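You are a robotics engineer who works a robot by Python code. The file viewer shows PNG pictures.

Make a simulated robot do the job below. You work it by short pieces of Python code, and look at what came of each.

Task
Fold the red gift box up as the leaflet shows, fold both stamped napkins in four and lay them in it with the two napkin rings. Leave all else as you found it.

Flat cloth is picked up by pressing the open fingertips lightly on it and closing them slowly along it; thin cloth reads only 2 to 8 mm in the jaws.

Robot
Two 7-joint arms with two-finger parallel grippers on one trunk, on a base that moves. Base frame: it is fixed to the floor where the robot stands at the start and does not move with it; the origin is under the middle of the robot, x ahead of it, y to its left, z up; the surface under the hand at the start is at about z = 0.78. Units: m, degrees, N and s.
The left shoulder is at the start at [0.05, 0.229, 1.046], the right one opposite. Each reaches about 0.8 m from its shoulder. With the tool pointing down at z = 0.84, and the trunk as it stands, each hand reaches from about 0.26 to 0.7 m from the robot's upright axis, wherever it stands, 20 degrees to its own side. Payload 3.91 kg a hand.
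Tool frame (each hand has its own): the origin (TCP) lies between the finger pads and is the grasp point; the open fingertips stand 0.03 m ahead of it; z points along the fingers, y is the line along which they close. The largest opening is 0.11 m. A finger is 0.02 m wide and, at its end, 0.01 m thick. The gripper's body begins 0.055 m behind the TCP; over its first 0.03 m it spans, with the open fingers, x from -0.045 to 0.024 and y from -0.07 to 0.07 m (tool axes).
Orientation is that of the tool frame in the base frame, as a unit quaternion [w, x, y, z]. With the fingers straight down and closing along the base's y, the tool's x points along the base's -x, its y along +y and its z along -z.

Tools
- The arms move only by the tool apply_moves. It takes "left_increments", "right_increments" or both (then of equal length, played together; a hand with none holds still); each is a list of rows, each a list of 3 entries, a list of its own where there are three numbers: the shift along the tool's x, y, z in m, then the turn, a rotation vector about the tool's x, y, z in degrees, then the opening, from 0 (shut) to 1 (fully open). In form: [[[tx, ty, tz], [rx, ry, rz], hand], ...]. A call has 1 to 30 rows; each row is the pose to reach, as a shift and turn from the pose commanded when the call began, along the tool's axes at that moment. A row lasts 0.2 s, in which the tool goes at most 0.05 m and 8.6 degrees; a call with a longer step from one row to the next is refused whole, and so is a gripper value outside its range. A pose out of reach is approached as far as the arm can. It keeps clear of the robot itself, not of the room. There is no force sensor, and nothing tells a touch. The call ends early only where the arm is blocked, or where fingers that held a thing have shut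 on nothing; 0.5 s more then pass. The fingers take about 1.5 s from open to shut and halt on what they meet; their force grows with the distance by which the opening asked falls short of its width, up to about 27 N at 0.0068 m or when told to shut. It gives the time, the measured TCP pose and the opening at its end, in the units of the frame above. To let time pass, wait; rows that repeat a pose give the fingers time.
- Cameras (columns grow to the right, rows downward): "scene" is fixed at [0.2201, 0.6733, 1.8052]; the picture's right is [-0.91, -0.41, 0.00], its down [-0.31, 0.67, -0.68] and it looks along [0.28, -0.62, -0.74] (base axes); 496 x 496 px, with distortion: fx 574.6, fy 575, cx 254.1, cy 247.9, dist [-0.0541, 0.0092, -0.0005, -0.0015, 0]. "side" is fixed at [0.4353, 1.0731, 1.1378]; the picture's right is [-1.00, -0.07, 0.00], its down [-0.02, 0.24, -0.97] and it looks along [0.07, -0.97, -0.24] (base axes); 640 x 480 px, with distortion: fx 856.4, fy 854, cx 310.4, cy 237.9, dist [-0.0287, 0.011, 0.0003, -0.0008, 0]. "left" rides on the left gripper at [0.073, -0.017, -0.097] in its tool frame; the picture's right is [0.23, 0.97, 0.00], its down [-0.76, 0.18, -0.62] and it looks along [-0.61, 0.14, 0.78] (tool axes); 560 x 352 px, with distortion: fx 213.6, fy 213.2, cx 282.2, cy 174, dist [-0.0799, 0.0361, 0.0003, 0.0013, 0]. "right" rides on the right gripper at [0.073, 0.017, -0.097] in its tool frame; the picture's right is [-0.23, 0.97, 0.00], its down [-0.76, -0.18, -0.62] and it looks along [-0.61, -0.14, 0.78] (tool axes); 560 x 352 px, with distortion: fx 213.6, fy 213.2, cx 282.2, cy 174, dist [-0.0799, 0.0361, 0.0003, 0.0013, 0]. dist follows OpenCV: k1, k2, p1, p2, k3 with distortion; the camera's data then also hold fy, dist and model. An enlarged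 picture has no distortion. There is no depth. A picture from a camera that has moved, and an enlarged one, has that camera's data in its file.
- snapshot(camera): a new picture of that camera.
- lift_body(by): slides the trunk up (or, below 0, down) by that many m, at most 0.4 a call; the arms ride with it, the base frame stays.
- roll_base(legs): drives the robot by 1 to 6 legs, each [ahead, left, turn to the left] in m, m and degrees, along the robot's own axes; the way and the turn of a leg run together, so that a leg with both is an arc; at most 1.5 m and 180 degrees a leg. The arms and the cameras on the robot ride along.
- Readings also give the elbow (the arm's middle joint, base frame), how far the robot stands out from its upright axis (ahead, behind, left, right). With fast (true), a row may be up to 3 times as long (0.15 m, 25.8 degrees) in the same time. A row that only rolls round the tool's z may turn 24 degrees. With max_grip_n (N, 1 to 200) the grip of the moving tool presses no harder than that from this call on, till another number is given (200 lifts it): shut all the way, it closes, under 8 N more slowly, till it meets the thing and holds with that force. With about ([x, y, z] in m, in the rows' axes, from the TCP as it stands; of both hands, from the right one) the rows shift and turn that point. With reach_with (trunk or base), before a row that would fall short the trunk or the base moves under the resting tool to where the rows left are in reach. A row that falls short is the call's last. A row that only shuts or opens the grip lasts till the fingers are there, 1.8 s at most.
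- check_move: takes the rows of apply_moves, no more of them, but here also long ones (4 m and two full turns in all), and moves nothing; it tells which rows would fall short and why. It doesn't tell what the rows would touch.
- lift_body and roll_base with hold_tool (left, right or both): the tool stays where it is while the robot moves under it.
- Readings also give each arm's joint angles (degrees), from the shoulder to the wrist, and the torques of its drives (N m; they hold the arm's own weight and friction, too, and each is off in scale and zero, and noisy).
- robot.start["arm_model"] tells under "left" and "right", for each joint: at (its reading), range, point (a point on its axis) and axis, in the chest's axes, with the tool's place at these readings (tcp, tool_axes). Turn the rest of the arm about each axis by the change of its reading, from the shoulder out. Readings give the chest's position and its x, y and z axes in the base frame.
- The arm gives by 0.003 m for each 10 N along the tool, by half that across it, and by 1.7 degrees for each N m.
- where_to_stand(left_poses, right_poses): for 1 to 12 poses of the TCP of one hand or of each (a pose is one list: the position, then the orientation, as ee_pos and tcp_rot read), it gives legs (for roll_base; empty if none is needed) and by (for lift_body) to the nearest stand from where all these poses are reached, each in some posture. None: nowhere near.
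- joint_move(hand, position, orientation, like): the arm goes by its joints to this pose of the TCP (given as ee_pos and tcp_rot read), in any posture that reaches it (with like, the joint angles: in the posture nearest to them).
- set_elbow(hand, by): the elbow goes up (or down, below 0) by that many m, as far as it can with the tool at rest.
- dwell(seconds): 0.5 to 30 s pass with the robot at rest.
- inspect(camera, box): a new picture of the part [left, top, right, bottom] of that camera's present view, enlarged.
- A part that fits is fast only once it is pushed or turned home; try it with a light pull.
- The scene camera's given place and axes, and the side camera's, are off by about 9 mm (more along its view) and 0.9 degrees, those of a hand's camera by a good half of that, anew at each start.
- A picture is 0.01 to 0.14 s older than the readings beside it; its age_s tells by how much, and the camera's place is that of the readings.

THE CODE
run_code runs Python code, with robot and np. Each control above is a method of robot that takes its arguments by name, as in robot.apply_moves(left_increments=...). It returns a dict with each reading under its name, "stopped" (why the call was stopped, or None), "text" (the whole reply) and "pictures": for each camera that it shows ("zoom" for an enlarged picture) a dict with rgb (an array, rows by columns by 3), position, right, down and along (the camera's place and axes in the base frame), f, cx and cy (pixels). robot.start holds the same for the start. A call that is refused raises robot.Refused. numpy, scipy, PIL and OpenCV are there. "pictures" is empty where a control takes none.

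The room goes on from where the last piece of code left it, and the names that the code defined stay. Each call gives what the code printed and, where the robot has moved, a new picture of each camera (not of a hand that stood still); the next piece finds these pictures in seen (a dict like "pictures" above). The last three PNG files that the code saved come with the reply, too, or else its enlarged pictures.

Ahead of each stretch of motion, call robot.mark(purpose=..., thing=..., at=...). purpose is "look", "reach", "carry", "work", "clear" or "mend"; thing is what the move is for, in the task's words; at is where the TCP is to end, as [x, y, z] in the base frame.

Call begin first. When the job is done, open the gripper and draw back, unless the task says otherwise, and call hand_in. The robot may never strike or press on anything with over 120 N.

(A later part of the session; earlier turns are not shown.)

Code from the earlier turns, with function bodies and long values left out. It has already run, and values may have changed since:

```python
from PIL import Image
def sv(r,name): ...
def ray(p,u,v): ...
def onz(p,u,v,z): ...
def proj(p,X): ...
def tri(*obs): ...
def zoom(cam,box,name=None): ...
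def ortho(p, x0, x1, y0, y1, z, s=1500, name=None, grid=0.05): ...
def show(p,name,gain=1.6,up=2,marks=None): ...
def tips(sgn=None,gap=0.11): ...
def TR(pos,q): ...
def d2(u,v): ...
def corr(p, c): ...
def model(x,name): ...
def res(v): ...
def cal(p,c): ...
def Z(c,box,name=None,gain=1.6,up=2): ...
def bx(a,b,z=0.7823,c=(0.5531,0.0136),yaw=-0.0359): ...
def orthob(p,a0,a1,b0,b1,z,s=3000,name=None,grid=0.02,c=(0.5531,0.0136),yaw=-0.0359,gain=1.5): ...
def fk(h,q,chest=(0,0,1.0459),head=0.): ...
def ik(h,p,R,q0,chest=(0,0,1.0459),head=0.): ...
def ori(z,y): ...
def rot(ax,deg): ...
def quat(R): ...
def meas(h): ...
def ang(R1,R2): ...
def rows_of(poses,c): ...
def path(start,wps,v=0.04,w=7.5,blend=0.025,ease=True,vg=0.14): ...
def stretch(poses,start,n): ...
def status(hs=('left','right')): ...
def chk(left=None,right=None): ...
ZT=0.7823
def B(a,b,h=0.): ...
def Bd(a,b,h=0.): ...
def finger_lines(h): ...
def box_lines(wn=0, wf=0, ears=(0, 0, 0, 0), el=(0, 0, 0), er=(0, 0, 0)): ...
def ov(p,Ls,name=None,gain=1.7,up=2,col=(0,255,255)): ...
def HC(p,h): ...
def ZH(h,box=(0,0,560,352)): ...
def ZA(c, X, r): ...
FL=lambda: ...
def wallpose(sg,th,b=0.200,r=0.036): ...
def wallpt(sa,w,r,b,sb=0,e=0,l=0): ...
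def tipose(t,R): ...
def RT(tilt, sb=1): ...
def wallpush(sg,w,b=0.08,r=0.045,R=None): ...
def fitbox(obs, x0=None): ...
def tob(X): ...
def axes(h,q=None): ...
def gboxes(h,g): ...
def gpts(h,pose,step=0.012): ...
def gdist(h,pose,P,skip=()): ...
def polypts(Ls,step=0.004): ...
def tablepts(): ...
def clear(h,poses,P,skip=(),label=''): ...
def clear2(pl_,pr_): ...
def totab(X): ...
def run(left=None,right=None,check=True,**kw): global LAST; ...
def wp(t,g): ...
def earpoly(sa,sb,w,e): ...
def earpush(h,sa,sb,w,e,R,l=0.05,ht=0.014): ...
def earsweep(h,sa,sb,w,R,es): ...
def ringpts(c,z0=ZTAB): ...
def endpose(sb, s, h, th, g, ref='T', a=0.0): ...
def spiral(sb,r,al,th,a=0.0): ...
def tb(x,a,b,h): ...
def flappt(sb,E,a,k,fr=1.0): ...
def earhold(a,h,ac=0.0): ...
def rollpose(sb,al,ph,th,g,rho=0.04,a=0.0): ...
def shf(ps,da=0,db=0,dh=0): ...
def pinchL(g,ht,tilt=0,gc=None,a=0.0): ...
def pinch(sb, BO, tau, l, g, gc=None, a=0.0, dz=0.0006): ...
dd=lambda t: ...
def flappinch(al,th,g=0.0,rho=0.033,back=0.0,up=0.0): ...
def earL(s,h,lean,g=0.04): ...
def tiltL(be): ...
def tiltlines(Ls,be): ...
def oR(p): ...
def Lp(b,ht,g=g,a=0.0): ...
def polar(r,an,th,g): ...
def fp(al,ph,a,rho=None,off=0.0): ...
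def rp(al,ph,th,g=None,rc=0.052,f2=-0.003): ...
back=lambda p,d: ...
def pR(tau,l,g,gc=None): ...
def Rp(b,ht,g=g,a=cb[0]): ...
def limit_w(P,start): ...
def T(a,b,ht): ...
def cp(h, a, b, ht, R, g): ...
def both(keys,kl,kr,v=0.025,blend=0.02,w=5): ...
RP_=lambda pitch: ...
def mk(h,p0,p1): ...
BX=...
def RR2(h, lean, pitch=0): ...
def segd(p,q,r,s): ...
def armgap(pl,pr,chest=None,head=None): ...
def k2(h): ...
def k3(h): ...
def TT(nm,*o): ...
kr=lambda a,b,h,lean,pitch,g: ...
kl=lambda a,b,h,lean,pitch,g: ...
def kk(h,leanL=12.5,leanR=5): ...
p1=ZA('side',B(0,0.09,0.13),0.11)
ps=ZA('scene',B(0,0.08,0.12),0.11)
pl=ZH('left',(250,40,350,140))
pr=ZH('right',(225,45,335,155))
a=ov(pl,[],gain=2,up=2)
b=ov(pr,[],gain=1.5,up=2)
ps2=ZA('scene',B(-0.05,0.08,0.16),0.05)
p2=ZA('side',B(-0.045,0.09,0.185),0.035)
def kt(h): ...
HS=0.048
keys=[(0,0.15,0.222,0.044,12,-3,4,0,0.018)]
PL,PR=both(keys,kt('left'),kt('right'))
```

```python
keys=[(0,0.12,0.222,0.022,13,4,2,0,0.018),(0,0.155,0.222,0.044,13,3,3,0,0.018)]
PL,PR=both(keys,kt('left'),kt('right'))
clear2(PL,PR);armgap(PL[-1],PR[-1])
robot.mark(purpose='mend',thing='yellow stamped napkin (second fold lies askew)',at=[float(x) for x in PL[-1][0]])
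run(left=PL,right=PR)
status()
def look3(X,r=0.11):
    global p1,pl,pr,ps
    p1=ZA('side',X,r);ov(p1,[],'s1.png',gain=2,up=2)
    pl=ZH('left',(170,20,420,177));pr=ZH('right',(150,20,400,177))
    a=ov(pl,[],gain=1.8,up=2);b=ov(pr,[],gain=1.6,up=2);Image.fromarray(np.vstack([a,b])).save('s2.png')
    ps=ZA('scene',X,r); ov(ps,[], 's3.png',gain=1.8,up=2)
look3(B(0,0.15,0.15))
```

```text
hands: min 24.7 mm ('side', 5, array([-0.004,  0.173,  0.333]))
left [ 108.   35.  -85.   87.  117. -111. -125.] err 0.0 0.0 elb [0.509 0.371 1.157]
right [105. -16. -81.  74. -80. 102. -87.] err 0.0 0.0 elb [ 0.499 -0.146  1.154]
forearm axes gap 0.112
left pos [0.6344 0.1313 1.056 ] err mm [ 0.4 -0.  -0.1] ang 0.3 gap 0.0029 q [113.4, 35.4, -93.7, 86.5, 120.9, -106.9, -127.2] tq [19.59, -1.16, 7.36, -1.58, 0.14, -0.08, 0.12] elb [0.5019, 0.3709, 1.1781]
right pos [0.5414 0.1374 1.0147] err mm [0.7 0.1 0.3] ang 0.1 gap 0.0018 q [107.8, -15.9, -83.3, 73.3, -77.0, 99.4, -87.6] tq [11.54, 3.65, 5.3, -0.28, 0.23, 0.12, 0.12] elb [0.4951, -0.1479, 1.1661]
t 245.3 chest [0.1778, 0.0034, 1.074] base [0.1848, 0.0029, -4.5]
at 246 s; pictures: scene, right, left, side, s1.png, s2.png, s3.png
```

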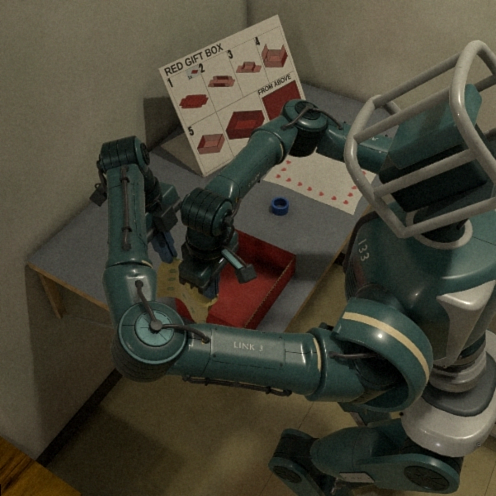

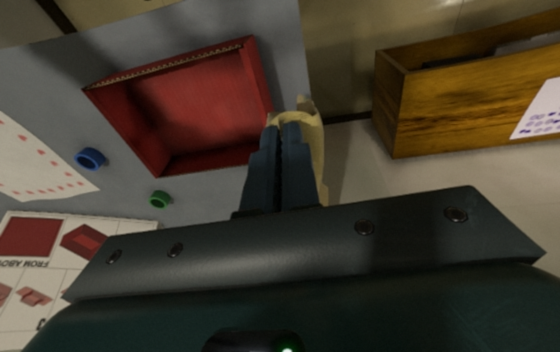

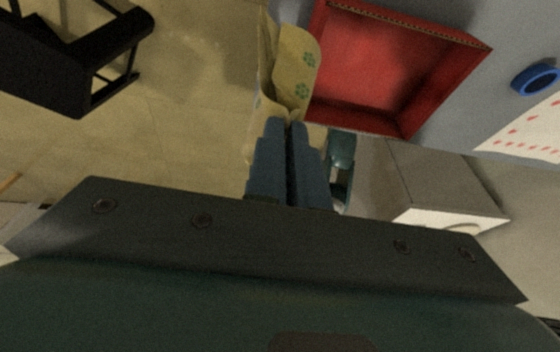

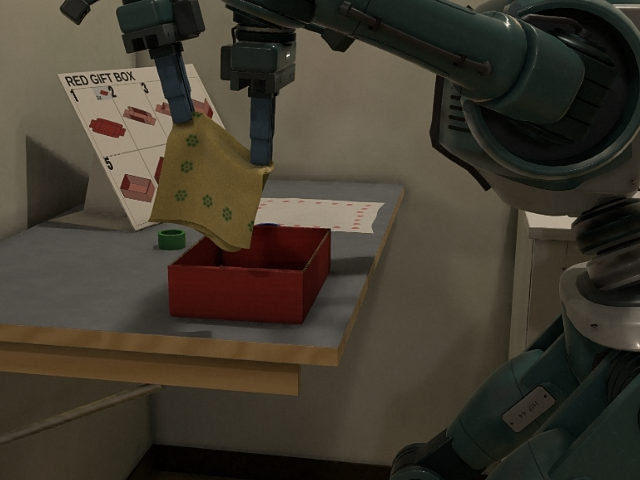

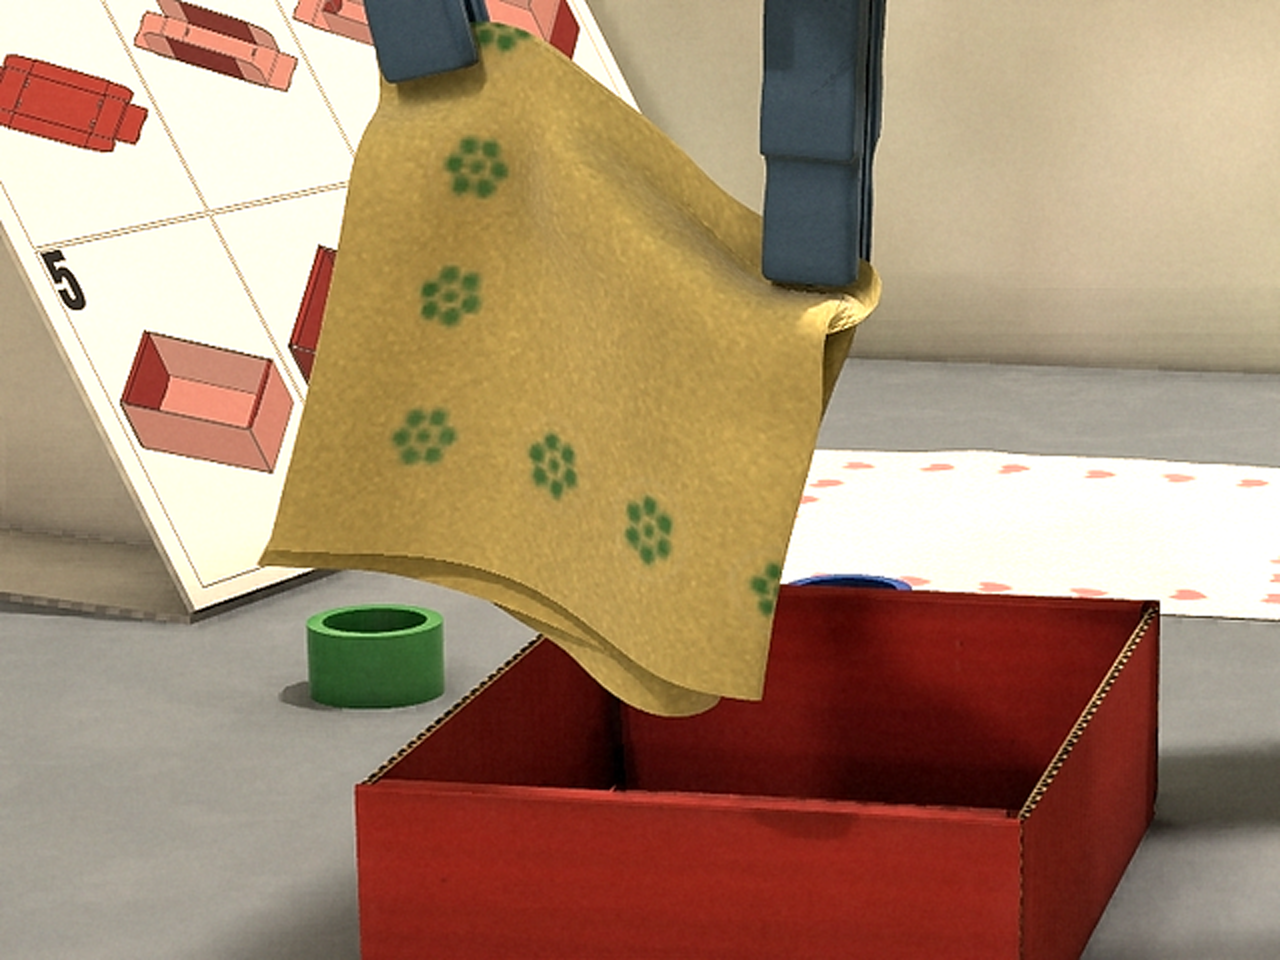

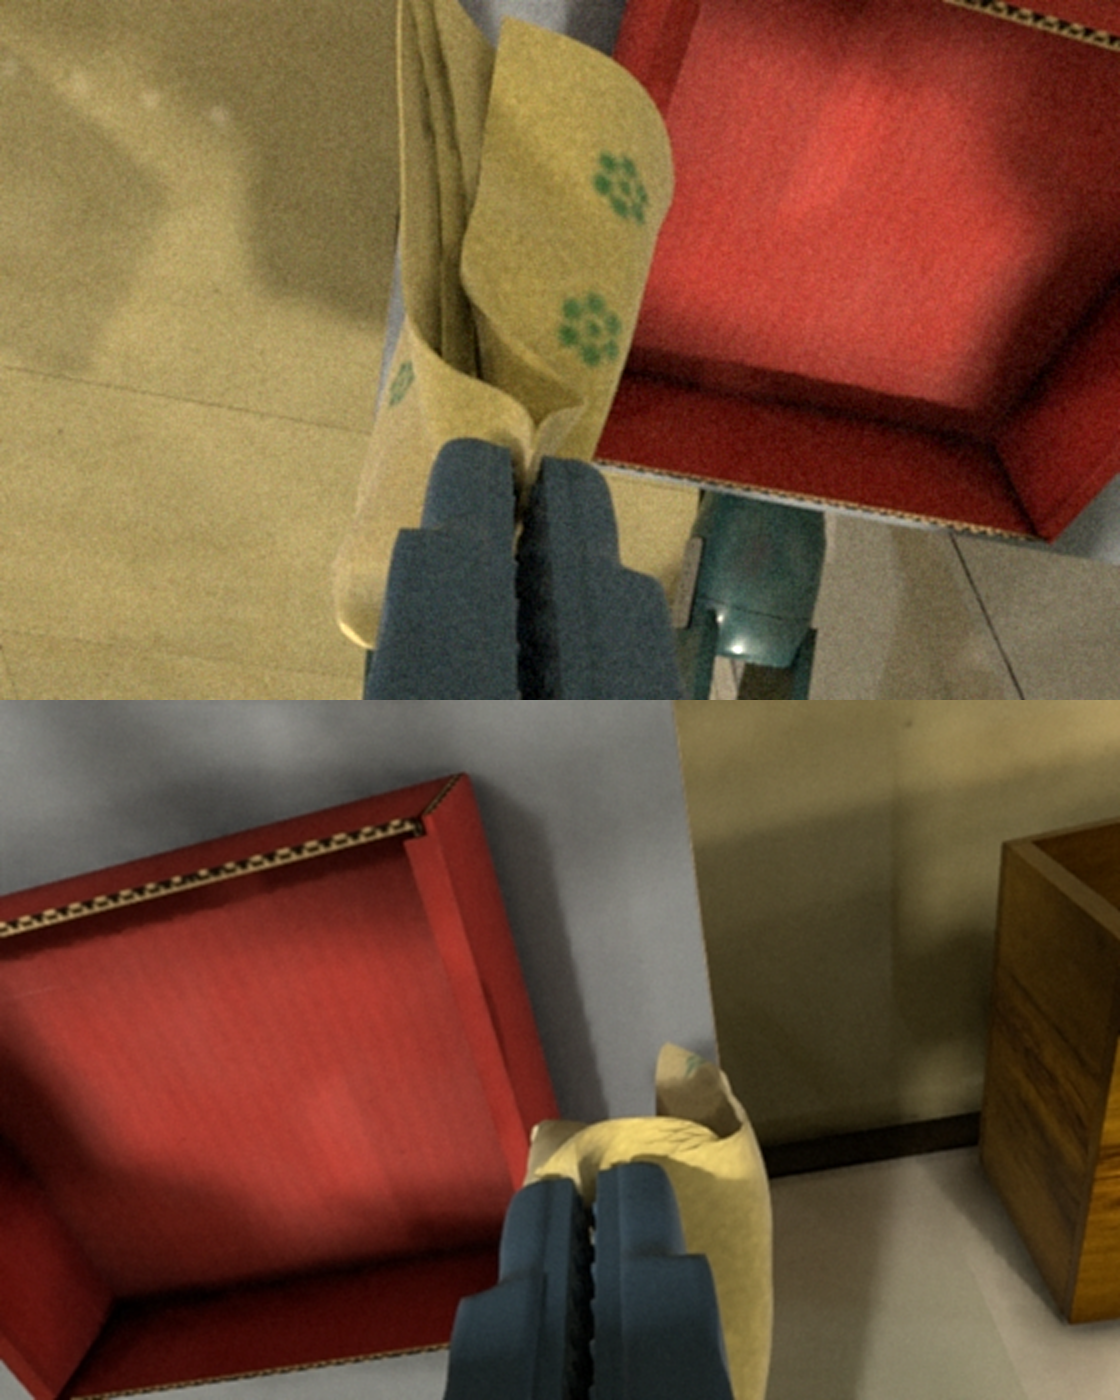

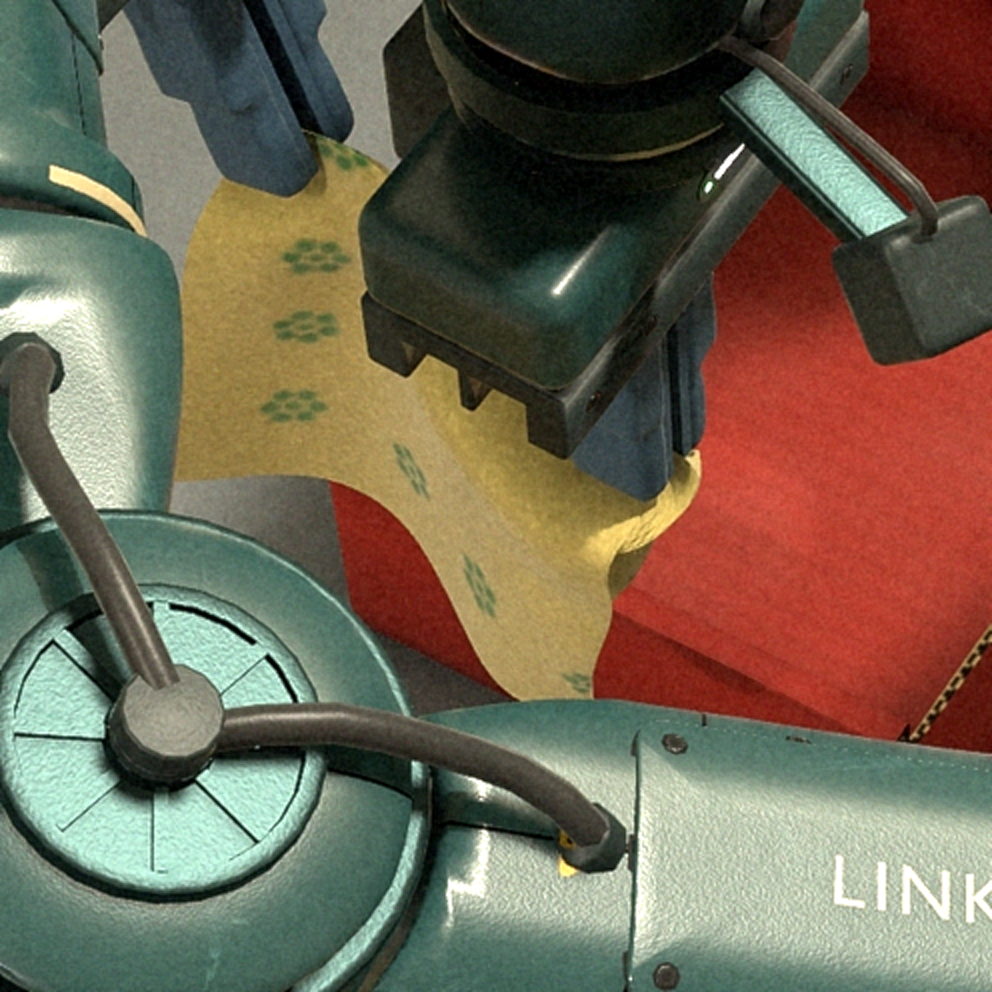

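```python
keys=[(0.002,0.158,0.158,0.0,12.5,8,0,0,0.022),(0.002,0.11,0.145,0.0,12.5,8,-2,0,0.016),(0.002,0.075,0.128,0.0,12.5,8,-4,0,0.016)]
PL,PR=both(keys,kt('left'),kt('right'))
clear2(PL,PR);clear('left',PL,BX);clear('right',PR,BX)
robot.mark(purpose='mend',thing='yellow stamped napkin (second fold lies askew)',at=[float(x) for x in PL[-1][0]])
run(left=PL,right=PR)
status()
look3(B(0,0.10,0.09))
```

```text
hands: min 26.3 mm ('side', 0, array([-0.006,  0.199,  0.328]))
 min 64.3 mm row 11 / 12 tip- at [0.06  0.105 0.065]
 min 67.9 mm row 11 / 12 tip+ at [-0.054  0.105  0.065]
left pos [0.6327 0.0479 0.9404] err mm [1.2 0.4 0.3] ang 0.5 gap 0.0029 q [103.5, 22.0, -99.7, 86.7, 112.0, -95.4, -118.2] tq [20.07, 0.25, 7.55, -0.8, 0.15, -0.1, 0.08] elb [0.5412, 0.3008, 1.1412]
right pos [0.5255 0.055  0.9426] err mm [0.2 0.1 0.5] ang 0.3 gap 0.0018 q [101.2, 4.0, -89.6, 105.5, -87.8, 86.2, -76.1] tq [11.12, 2.44, 5.66, 0.26, -0.09, 0.03, 0.15] elb [0.513, -0.2549, 1.136]
t 249.0 chest [0.178, 0.0036, 1.0754] base [0.1848, 0.0029, -4.5]
at 249 s; pictures: scene, right, left, side, s1.png, s2.png, s3.png
```

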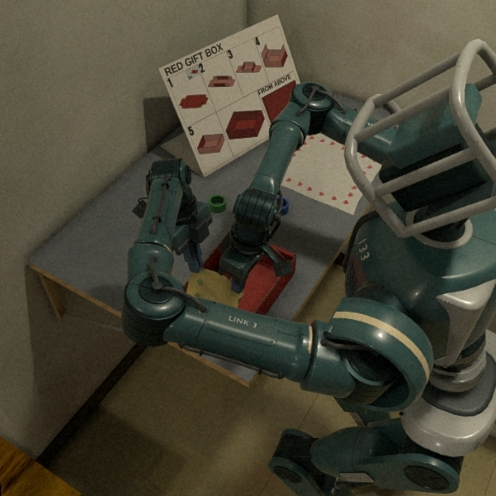

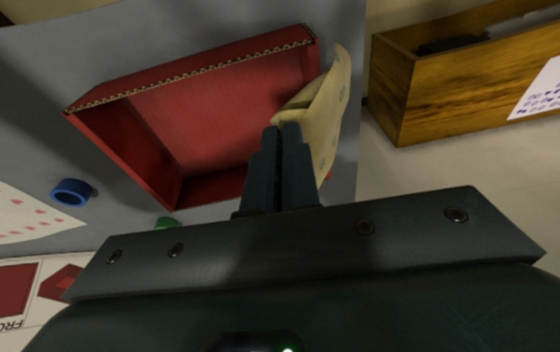

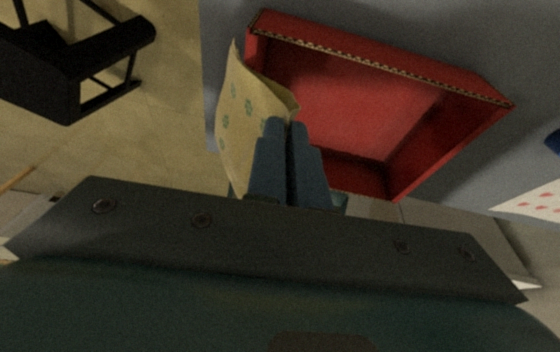

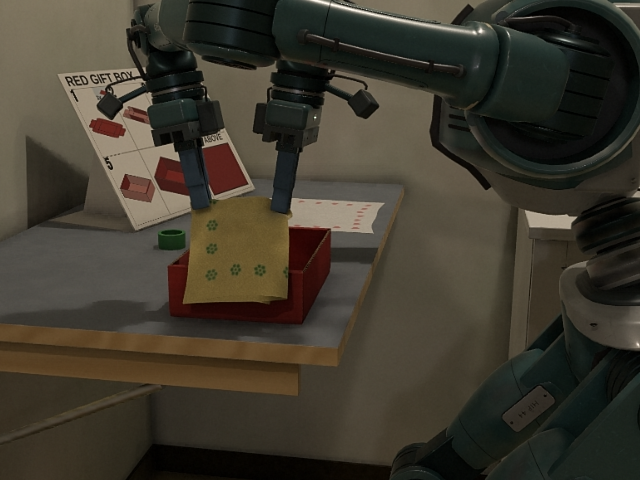

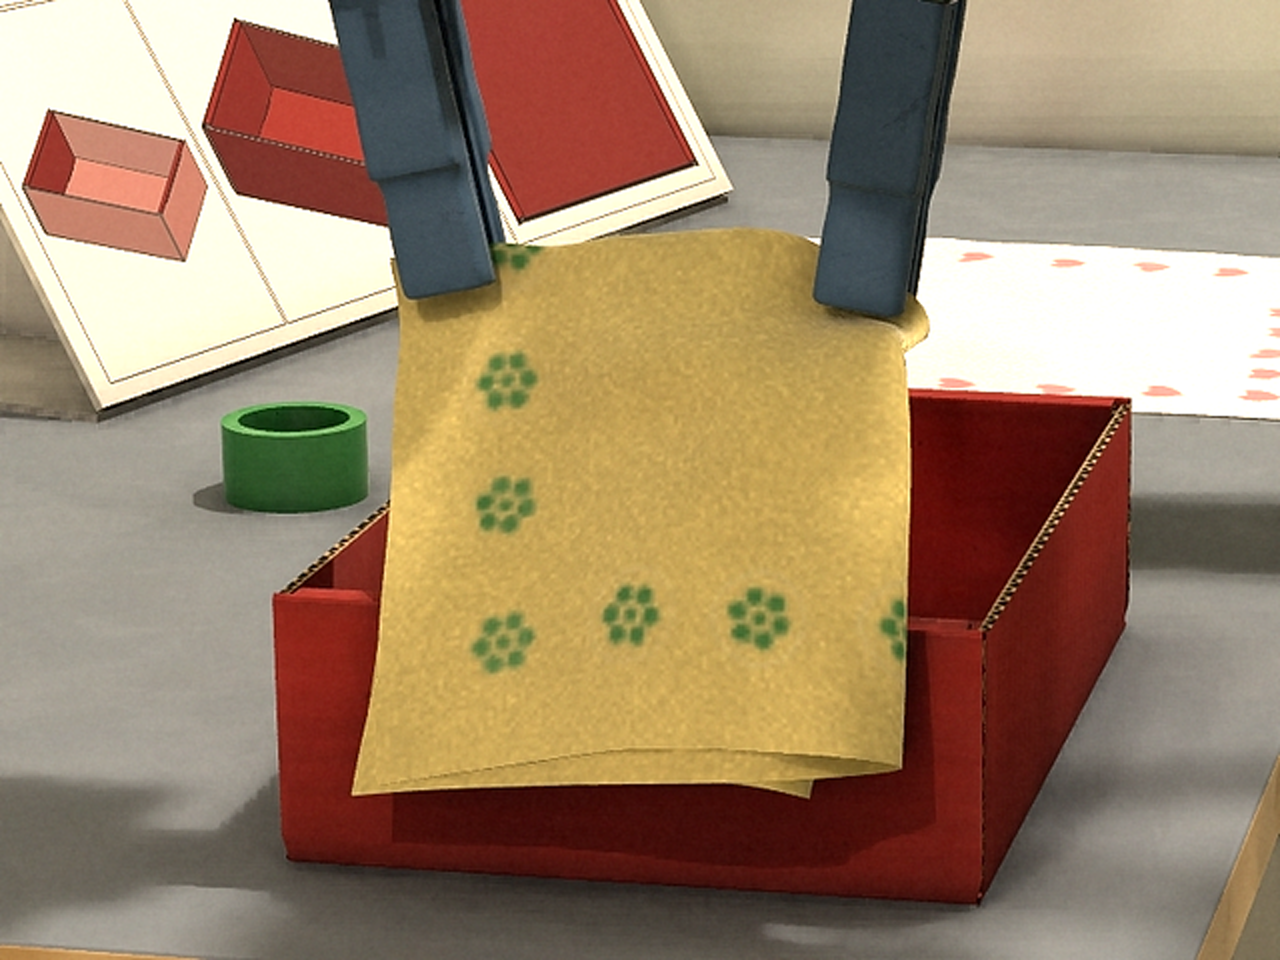

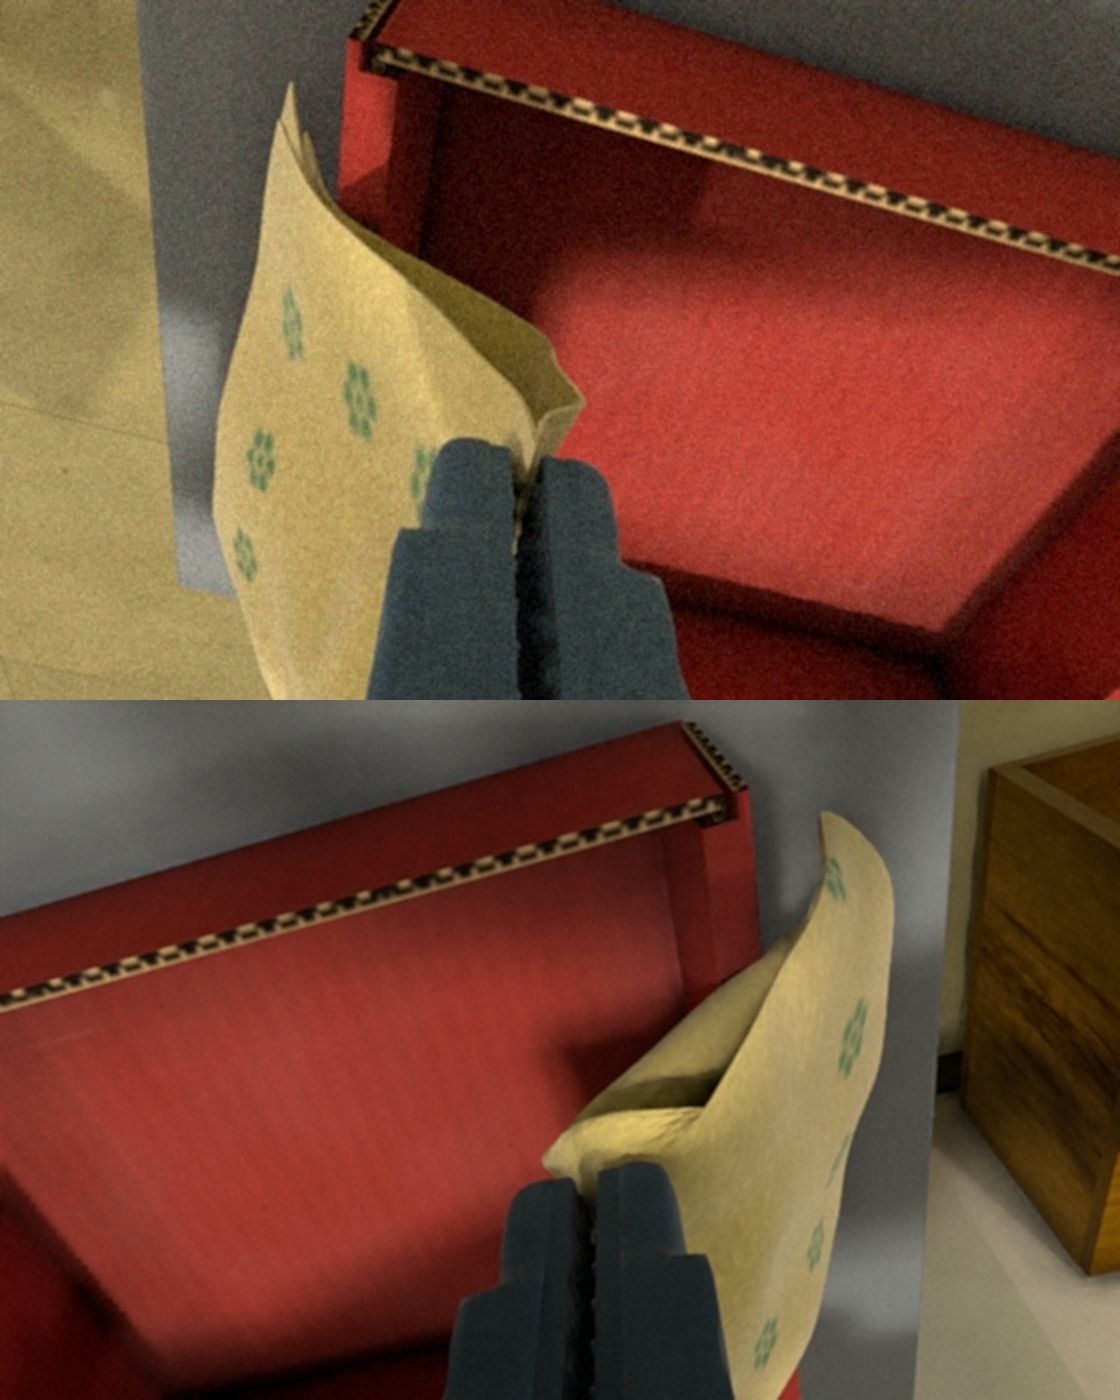

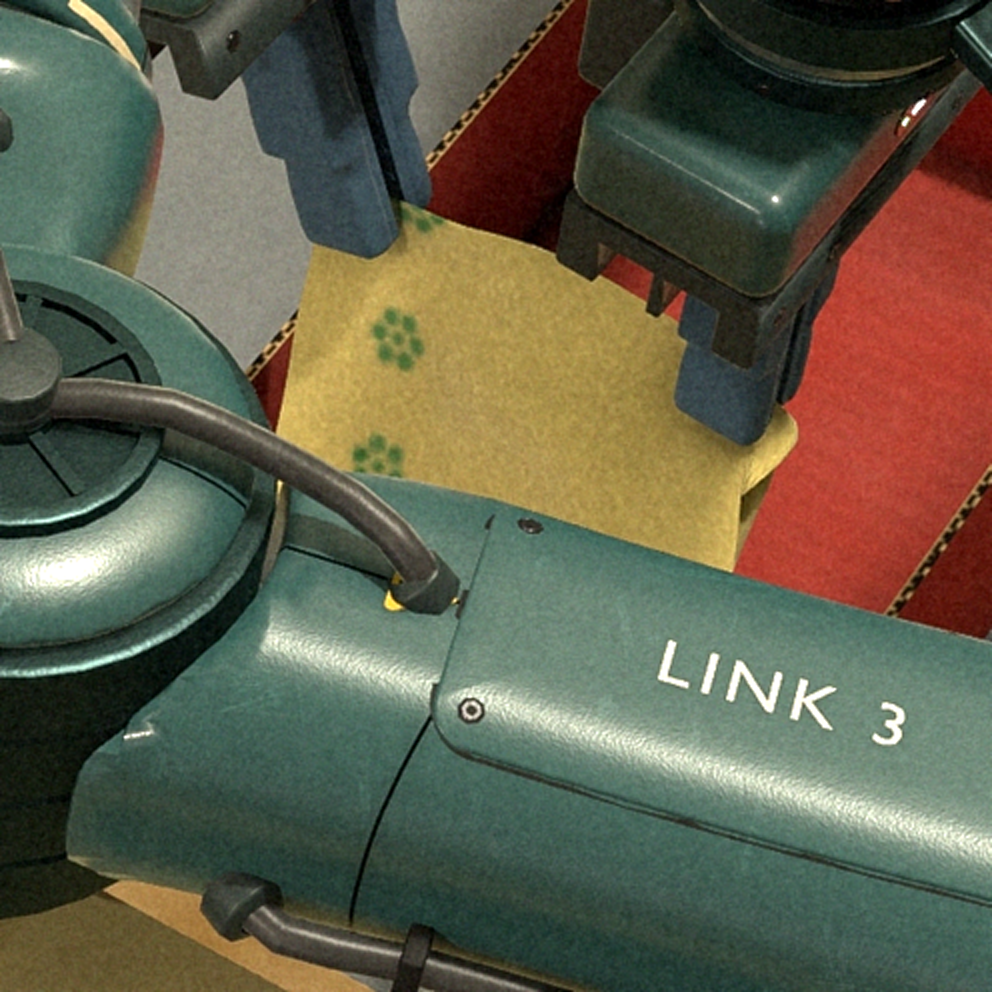

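```python
X=onz(p1,*d2(830,770),ZT+0.035);print(tob(X))
p2=ZA('side',B(-0.045,0.125,0.04),0.03);ov(p2,[],'s1.png',gain=2.4,up=2)
pr2=ZH('right',(262,35,362,135));ov(pr2,[],'s2.png',gain=2,up=2)
pl2=ZH('left',(215,25,315,125));ov(pl2,[],'s3.png',gain=2,up=2)
```

```text
[-0.0508  0.1333  0.035 ]
at 249 s; pictures: s1.png, s2.png, s3.png
```

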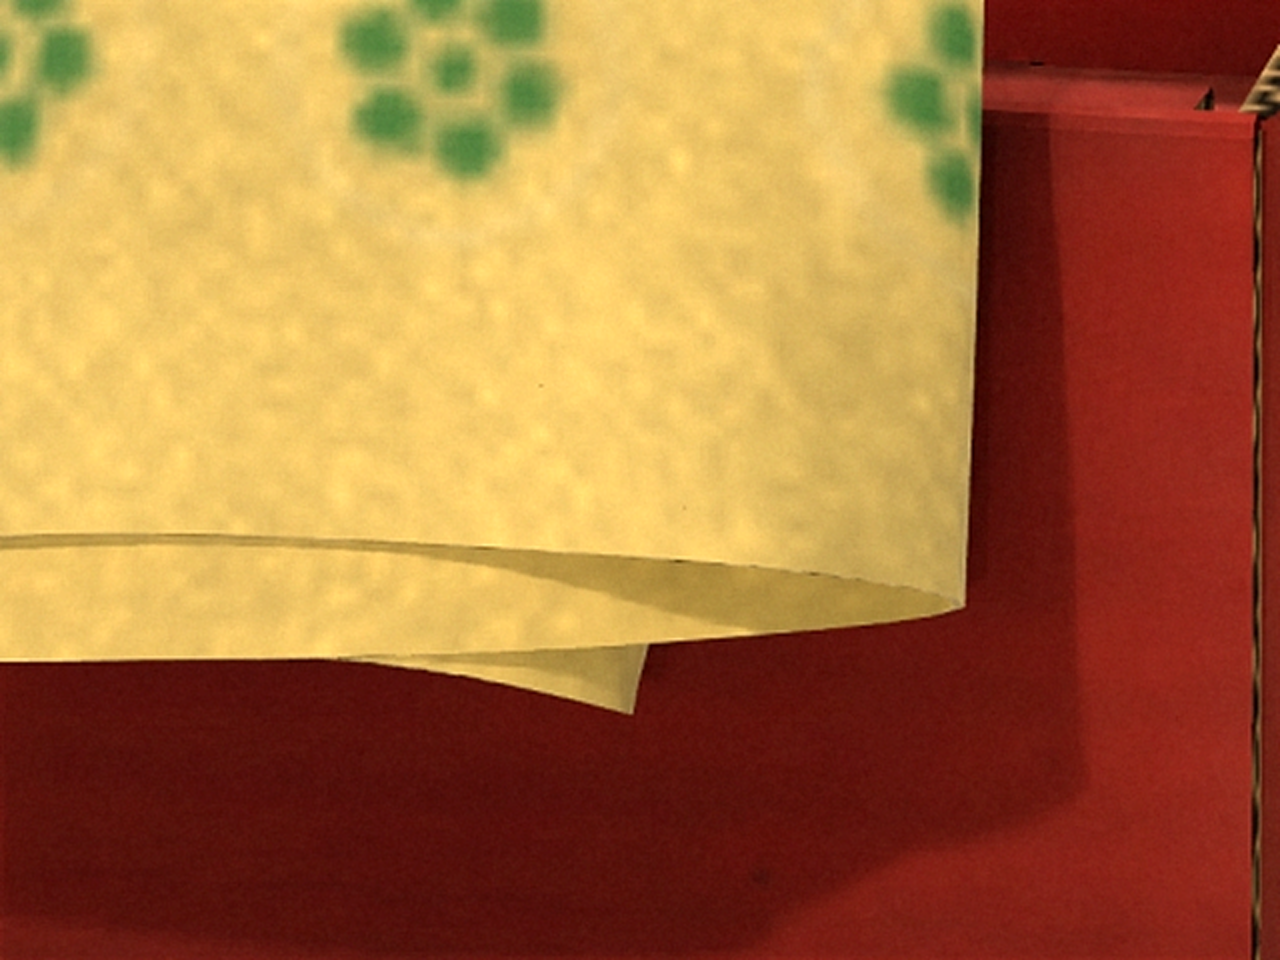

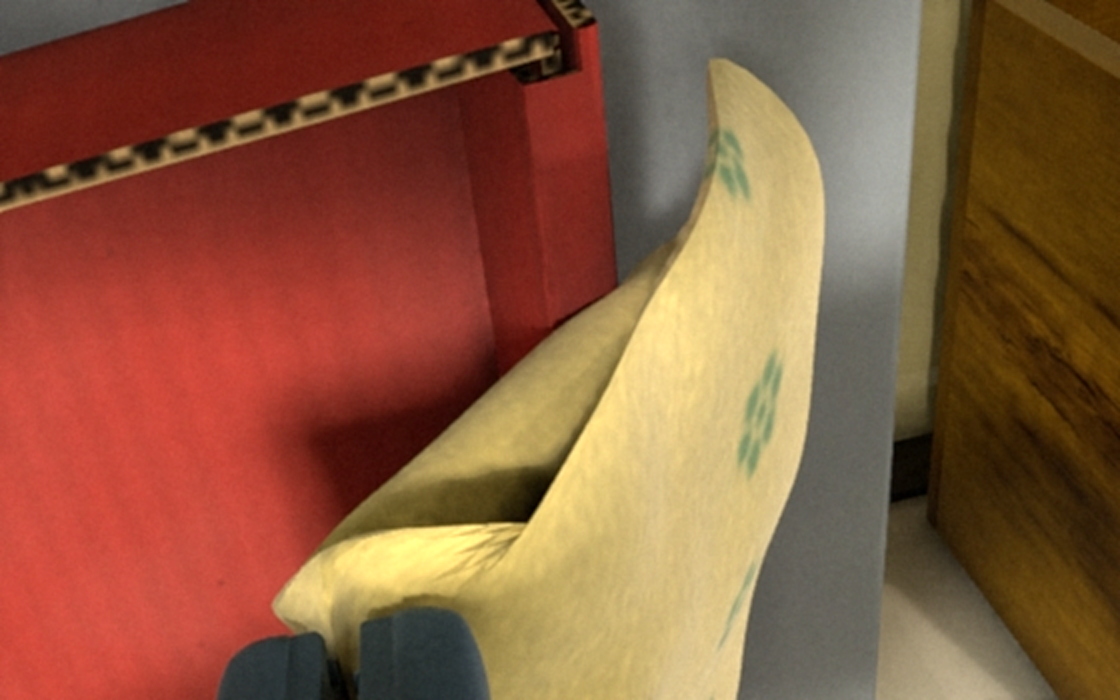

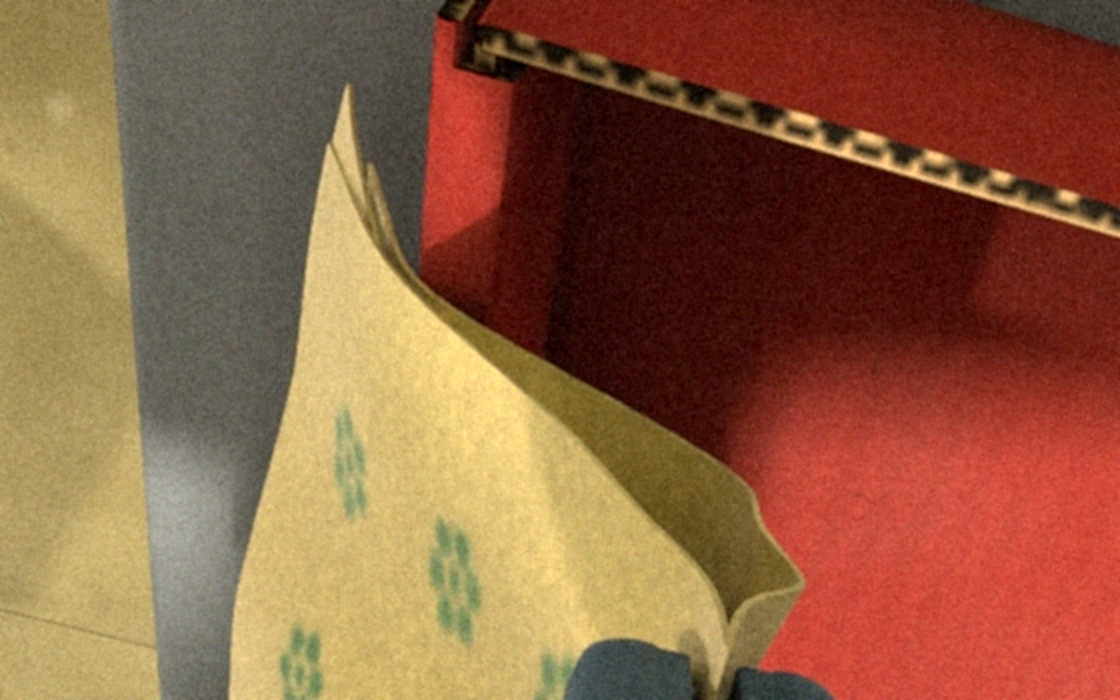

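```python
keys=[(0.001,0.042,0.098,0.0,12.5,8,-4,0,0.018),(0.0,0.012,0.058,0.0,11,7,-4,0,0.018),(0.0,-0.008,0.032,0.0,10,6,-2,0,0.016),(0.0,-0.04,0.022,0.0,9.5,6,0,0,0.016)]
PL,PR=both(keys,kt('left'),kt('right'))
clear2(PL,PR);clear('left',PL,BX);clear('right',PR,BX);armgap(PL[-1],PR[-1])
robot.mark(purpose='carry',thing='yellow stamped napkin',at=[float(x) for x in PL[-1][0]])
run(left=PL,right=PR)
status()
ps=ZA('scene',B(0,0.02,0.01),0.11); ov(ps,[], 's3.png',gain=1.8,up=2)
pl=ZH('left',(110,70,360,227));pr=ZH('right',(220,70,470,227))
a=ov(pl,[],gain=2,up=2);b=ov(pr,[],gain=2,up=2);Image.fromarray(np.vstack([a,b])).save('s2.png')
```

```text
hands: min 30.9 mm ('side', 10, array([-0.013, -0.056,  0.118]))
 min 16.8 mm row 10 / 11 mid+ at [ 0.083 -0.044  0.064]
 min 19.8 mm row 10 / 11 mid- at [-0.083 -0.044  0.064]
left [  92.    5. -103.   77.  104.  -81. -112.] err 0.0 0.0 elb [0.556 0.212 1.083]
right [  93.   22. -103.  121. -100.   80.  -78.] err 0.0 0.0 elb [ 0.496 -0.35   1.085]
forearm axes gap 0.143
left pos [ 0.6162 -0.0644  0.8345] err mm [ 1. -0.  0.] ang 0.2 gap 0.0029 q [91.9, 5.5, -102.4, 77.4, 103.7, -82.0, -112.3] tq [20.61, -0.14, 7.38, -0.5, 0.11, 0.0, 0.09] elb [0.5569, 0.213, 1.0799]
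right pos [ 0.5121 -0.0571  0.8367] err mm [0.5 0.1 0.4] ang 0.2 gap 0.0018 q [92.6, 21.9, -102.1, 120.9, -99.6, 80.4, -78.0] tq [12.02, 0.96, 5.29, 1.42, 0.0, 0.13, 0.16] elb [0.4951, -0.3501, 1.0828]
t 251.6 chest [0.178, 0.0034, 1.074] base [0.1848, 0.0029, -4.5]
at 252 s; pictures: scene, right, left, side, s3.png, s2.png
```

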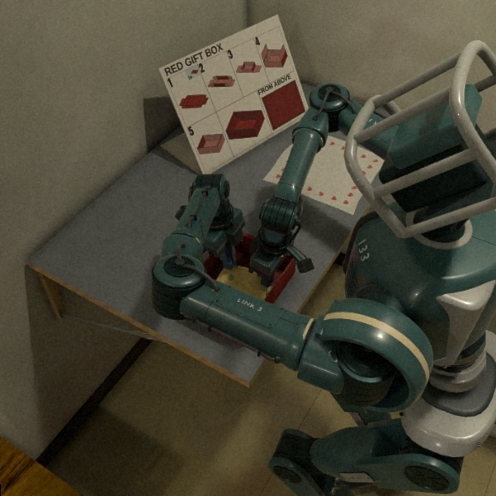

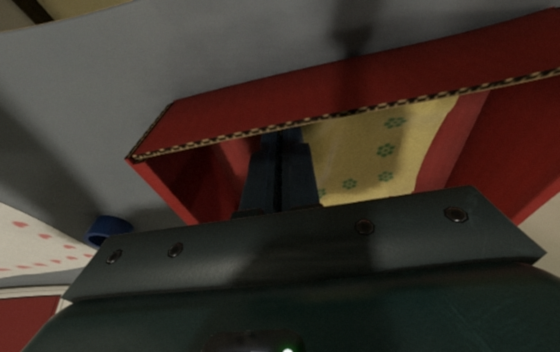

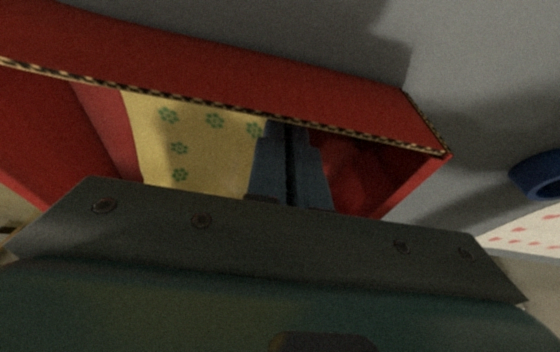

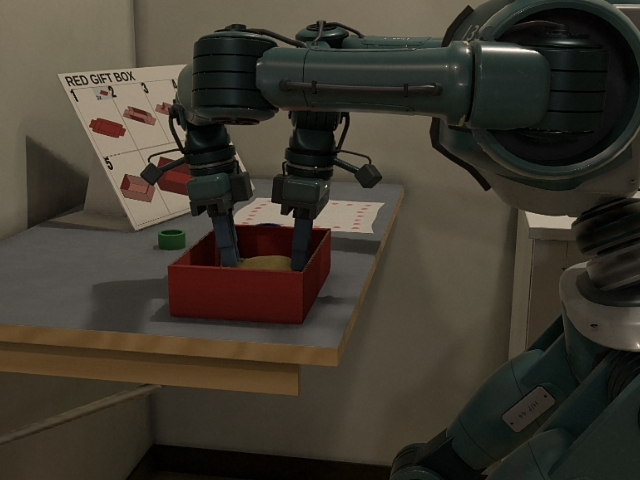

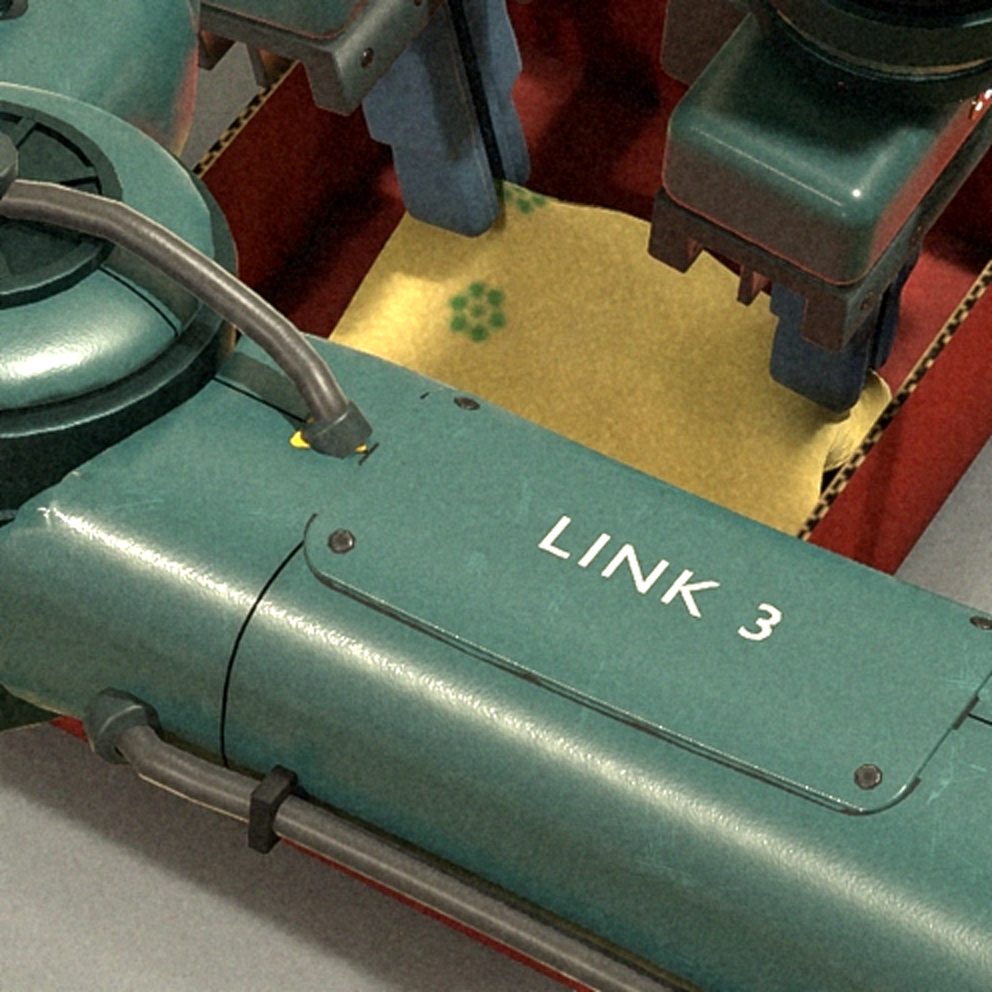

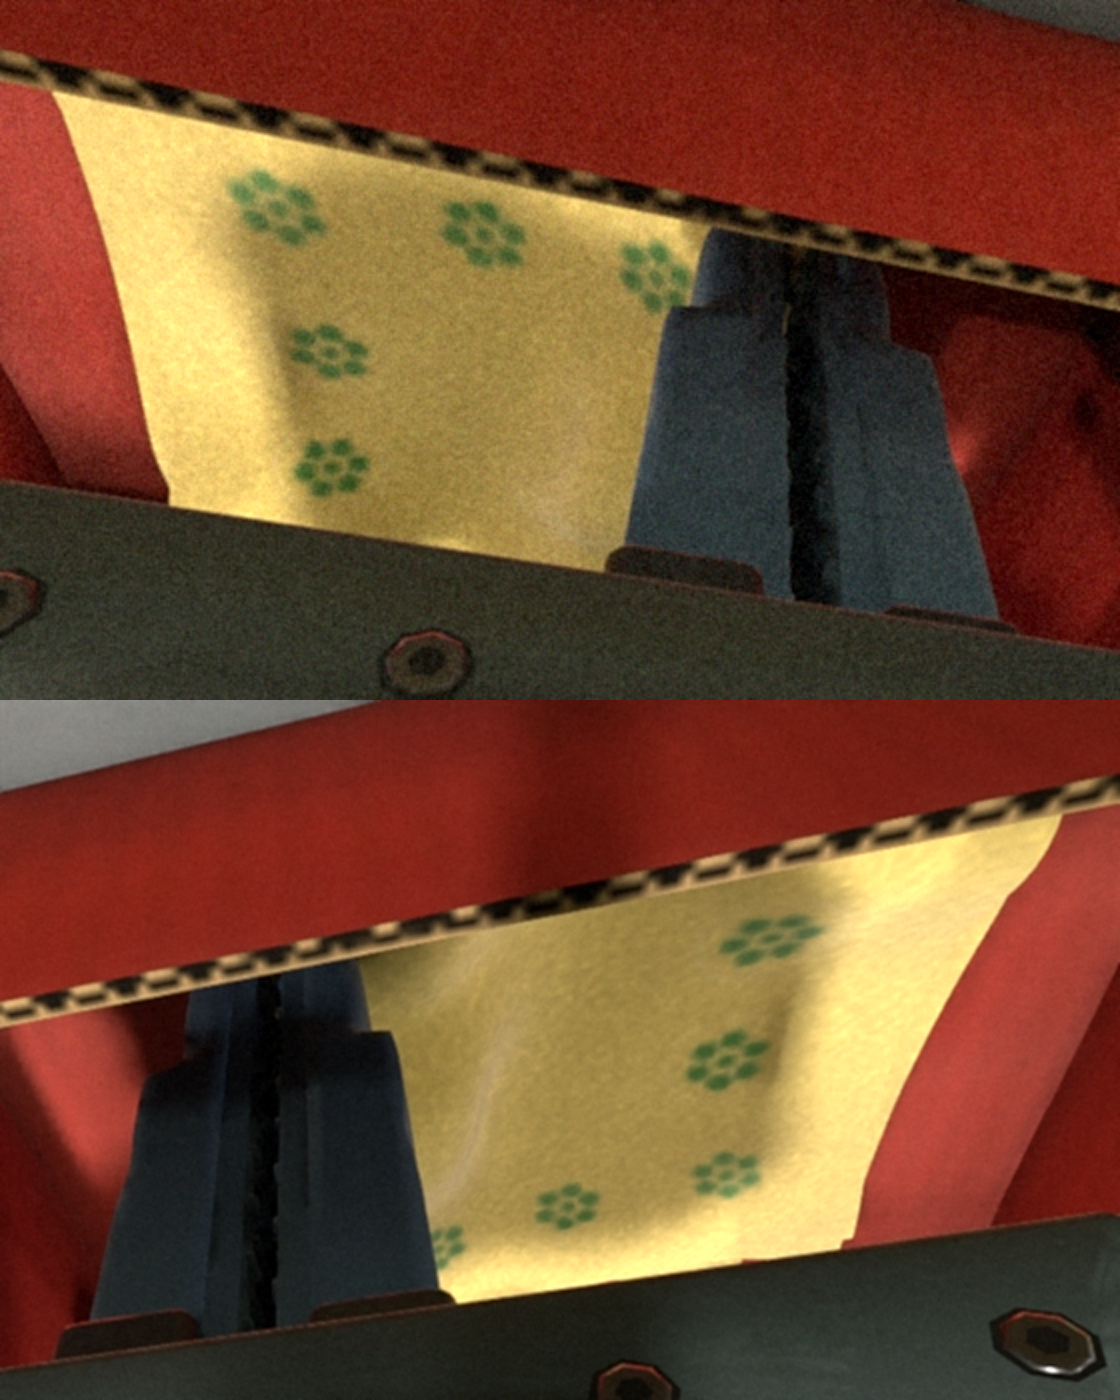

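```python
keys=[(0.001,-0.072,0.012,0.0,9.5,6,6,0,0.014)]
PL,PR=both(keys,kt('left'),kt('right'))
clear('left',PL,BX);clear('right',PR,BX)
robot.mark(purpose='carry',thing='yellow stamped napkin',at=[float(x) for x in PL[-1][0]])
oL=kt('left')(0.001,-0.072,0.012,0.0,9.5,6,6,0.017);oR=kt('right')(0.001,-0.072,0.012,0.0,9.5,6,6,0.017)
clear('left',[oL],BX);clear('right',[oR],BX)
run(left=PL,right=PR)
uL=kl(0.055,-0.06,0.125,10,3,0.04);uR=kr(-0.052,-0.06,0.125,8,3,0.04)
QL=path(oL,[kl(0.049,-0.068,0.05,9.5,6,0.018)+(0.02,),kl(0.05,-0.064,0.085,10,5,0.022)+(0.03,),uL+(0.03,)],blend=0.02)
QR=path(oR,[kr(-0.047,-0.068,0.05,6,6,0.018)+(0.02,),kr(-0.049,-0.064,0.085,7,5,0.022)+(0.03,),uR+(0.03,)],blend=0.02)
clear('left',QL,BX);clear('right',QR,BX);clear2(QL,QR)
robot.mark(purpose='clear',thing='yellow stamped napkin',at=[float(x) for x in uL[0]])
run(left=[oL]+QL,right=[oR]+QR,max_grip_n=200)
status()
ps=ZA('scene',B(0,-0.02,0.01),0.11); ov(ps,[], 's3.png',gain=1.8,up=2)
pl=ZH('left',(130,50,380,207));pr=ZH('right',(180,50,430,207))
a=ov(pl,[],gain=2,up=2);b=ov(pr,[],gain=2,up=2);Image.fromarray(np.vstack([a,b])).save('s2.png')
```

```text
min 12.7 mm row 3 / 4 car- at [ 0.083 -0.038  0.064]
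 min 16.8 mm row 3 / 4 mid- at [-0.043 -0.105  0.065]
 min 12.3 mm row 0 / 1 car- at [ 0.083 -0.032  0.064]
 min 8.3 mm row 0 / 1 mid- at [-0.043 -0.105  0.065]
 min 13.0 mm row 0 / 6 mid+ at [ 0.054 -0.105  0.065]
 min 8.2 mm row 0 / 6 mid- at [-0.043 -0.105  0.065]
hands: min 30.9 mm ('side', 0, array([-0.012, -0.051,  0.113]))
left pos [ 0.6209 -0.0837  0.9374] err mm [ 0.5 -0.2 -0. ] ang 0.4 gap 0.0403 q [100.3, 4.3, -95.4, 74.0, 111.6, -89.2, -113.0] tq [21.03, 0.39, 7.34, -1.05, 0.21, -0.15, 0.03] elb [0.5521, 0.2059, 1.1291]
right pos [ 0.505  -0.0748  0.9402] err mm [0.5 0.1 1. ] ang 0.1 gap 0.0396 q [104.5, 24.5, -92.6, 123.8, -84.4, 90.0, -79.6] tq [11.19, 1.24, 5.14, -0.19, -0.02, 0.19, 0.04] elb [0.4809, -0.3621, 1.1469]
t 255.0 chest [0.178, 0.0034, 1.0747] base [0.1848, 0.0029, -4.5]
at 255 s; pictures: scene, right, left, side, s3.png, s2.png
```

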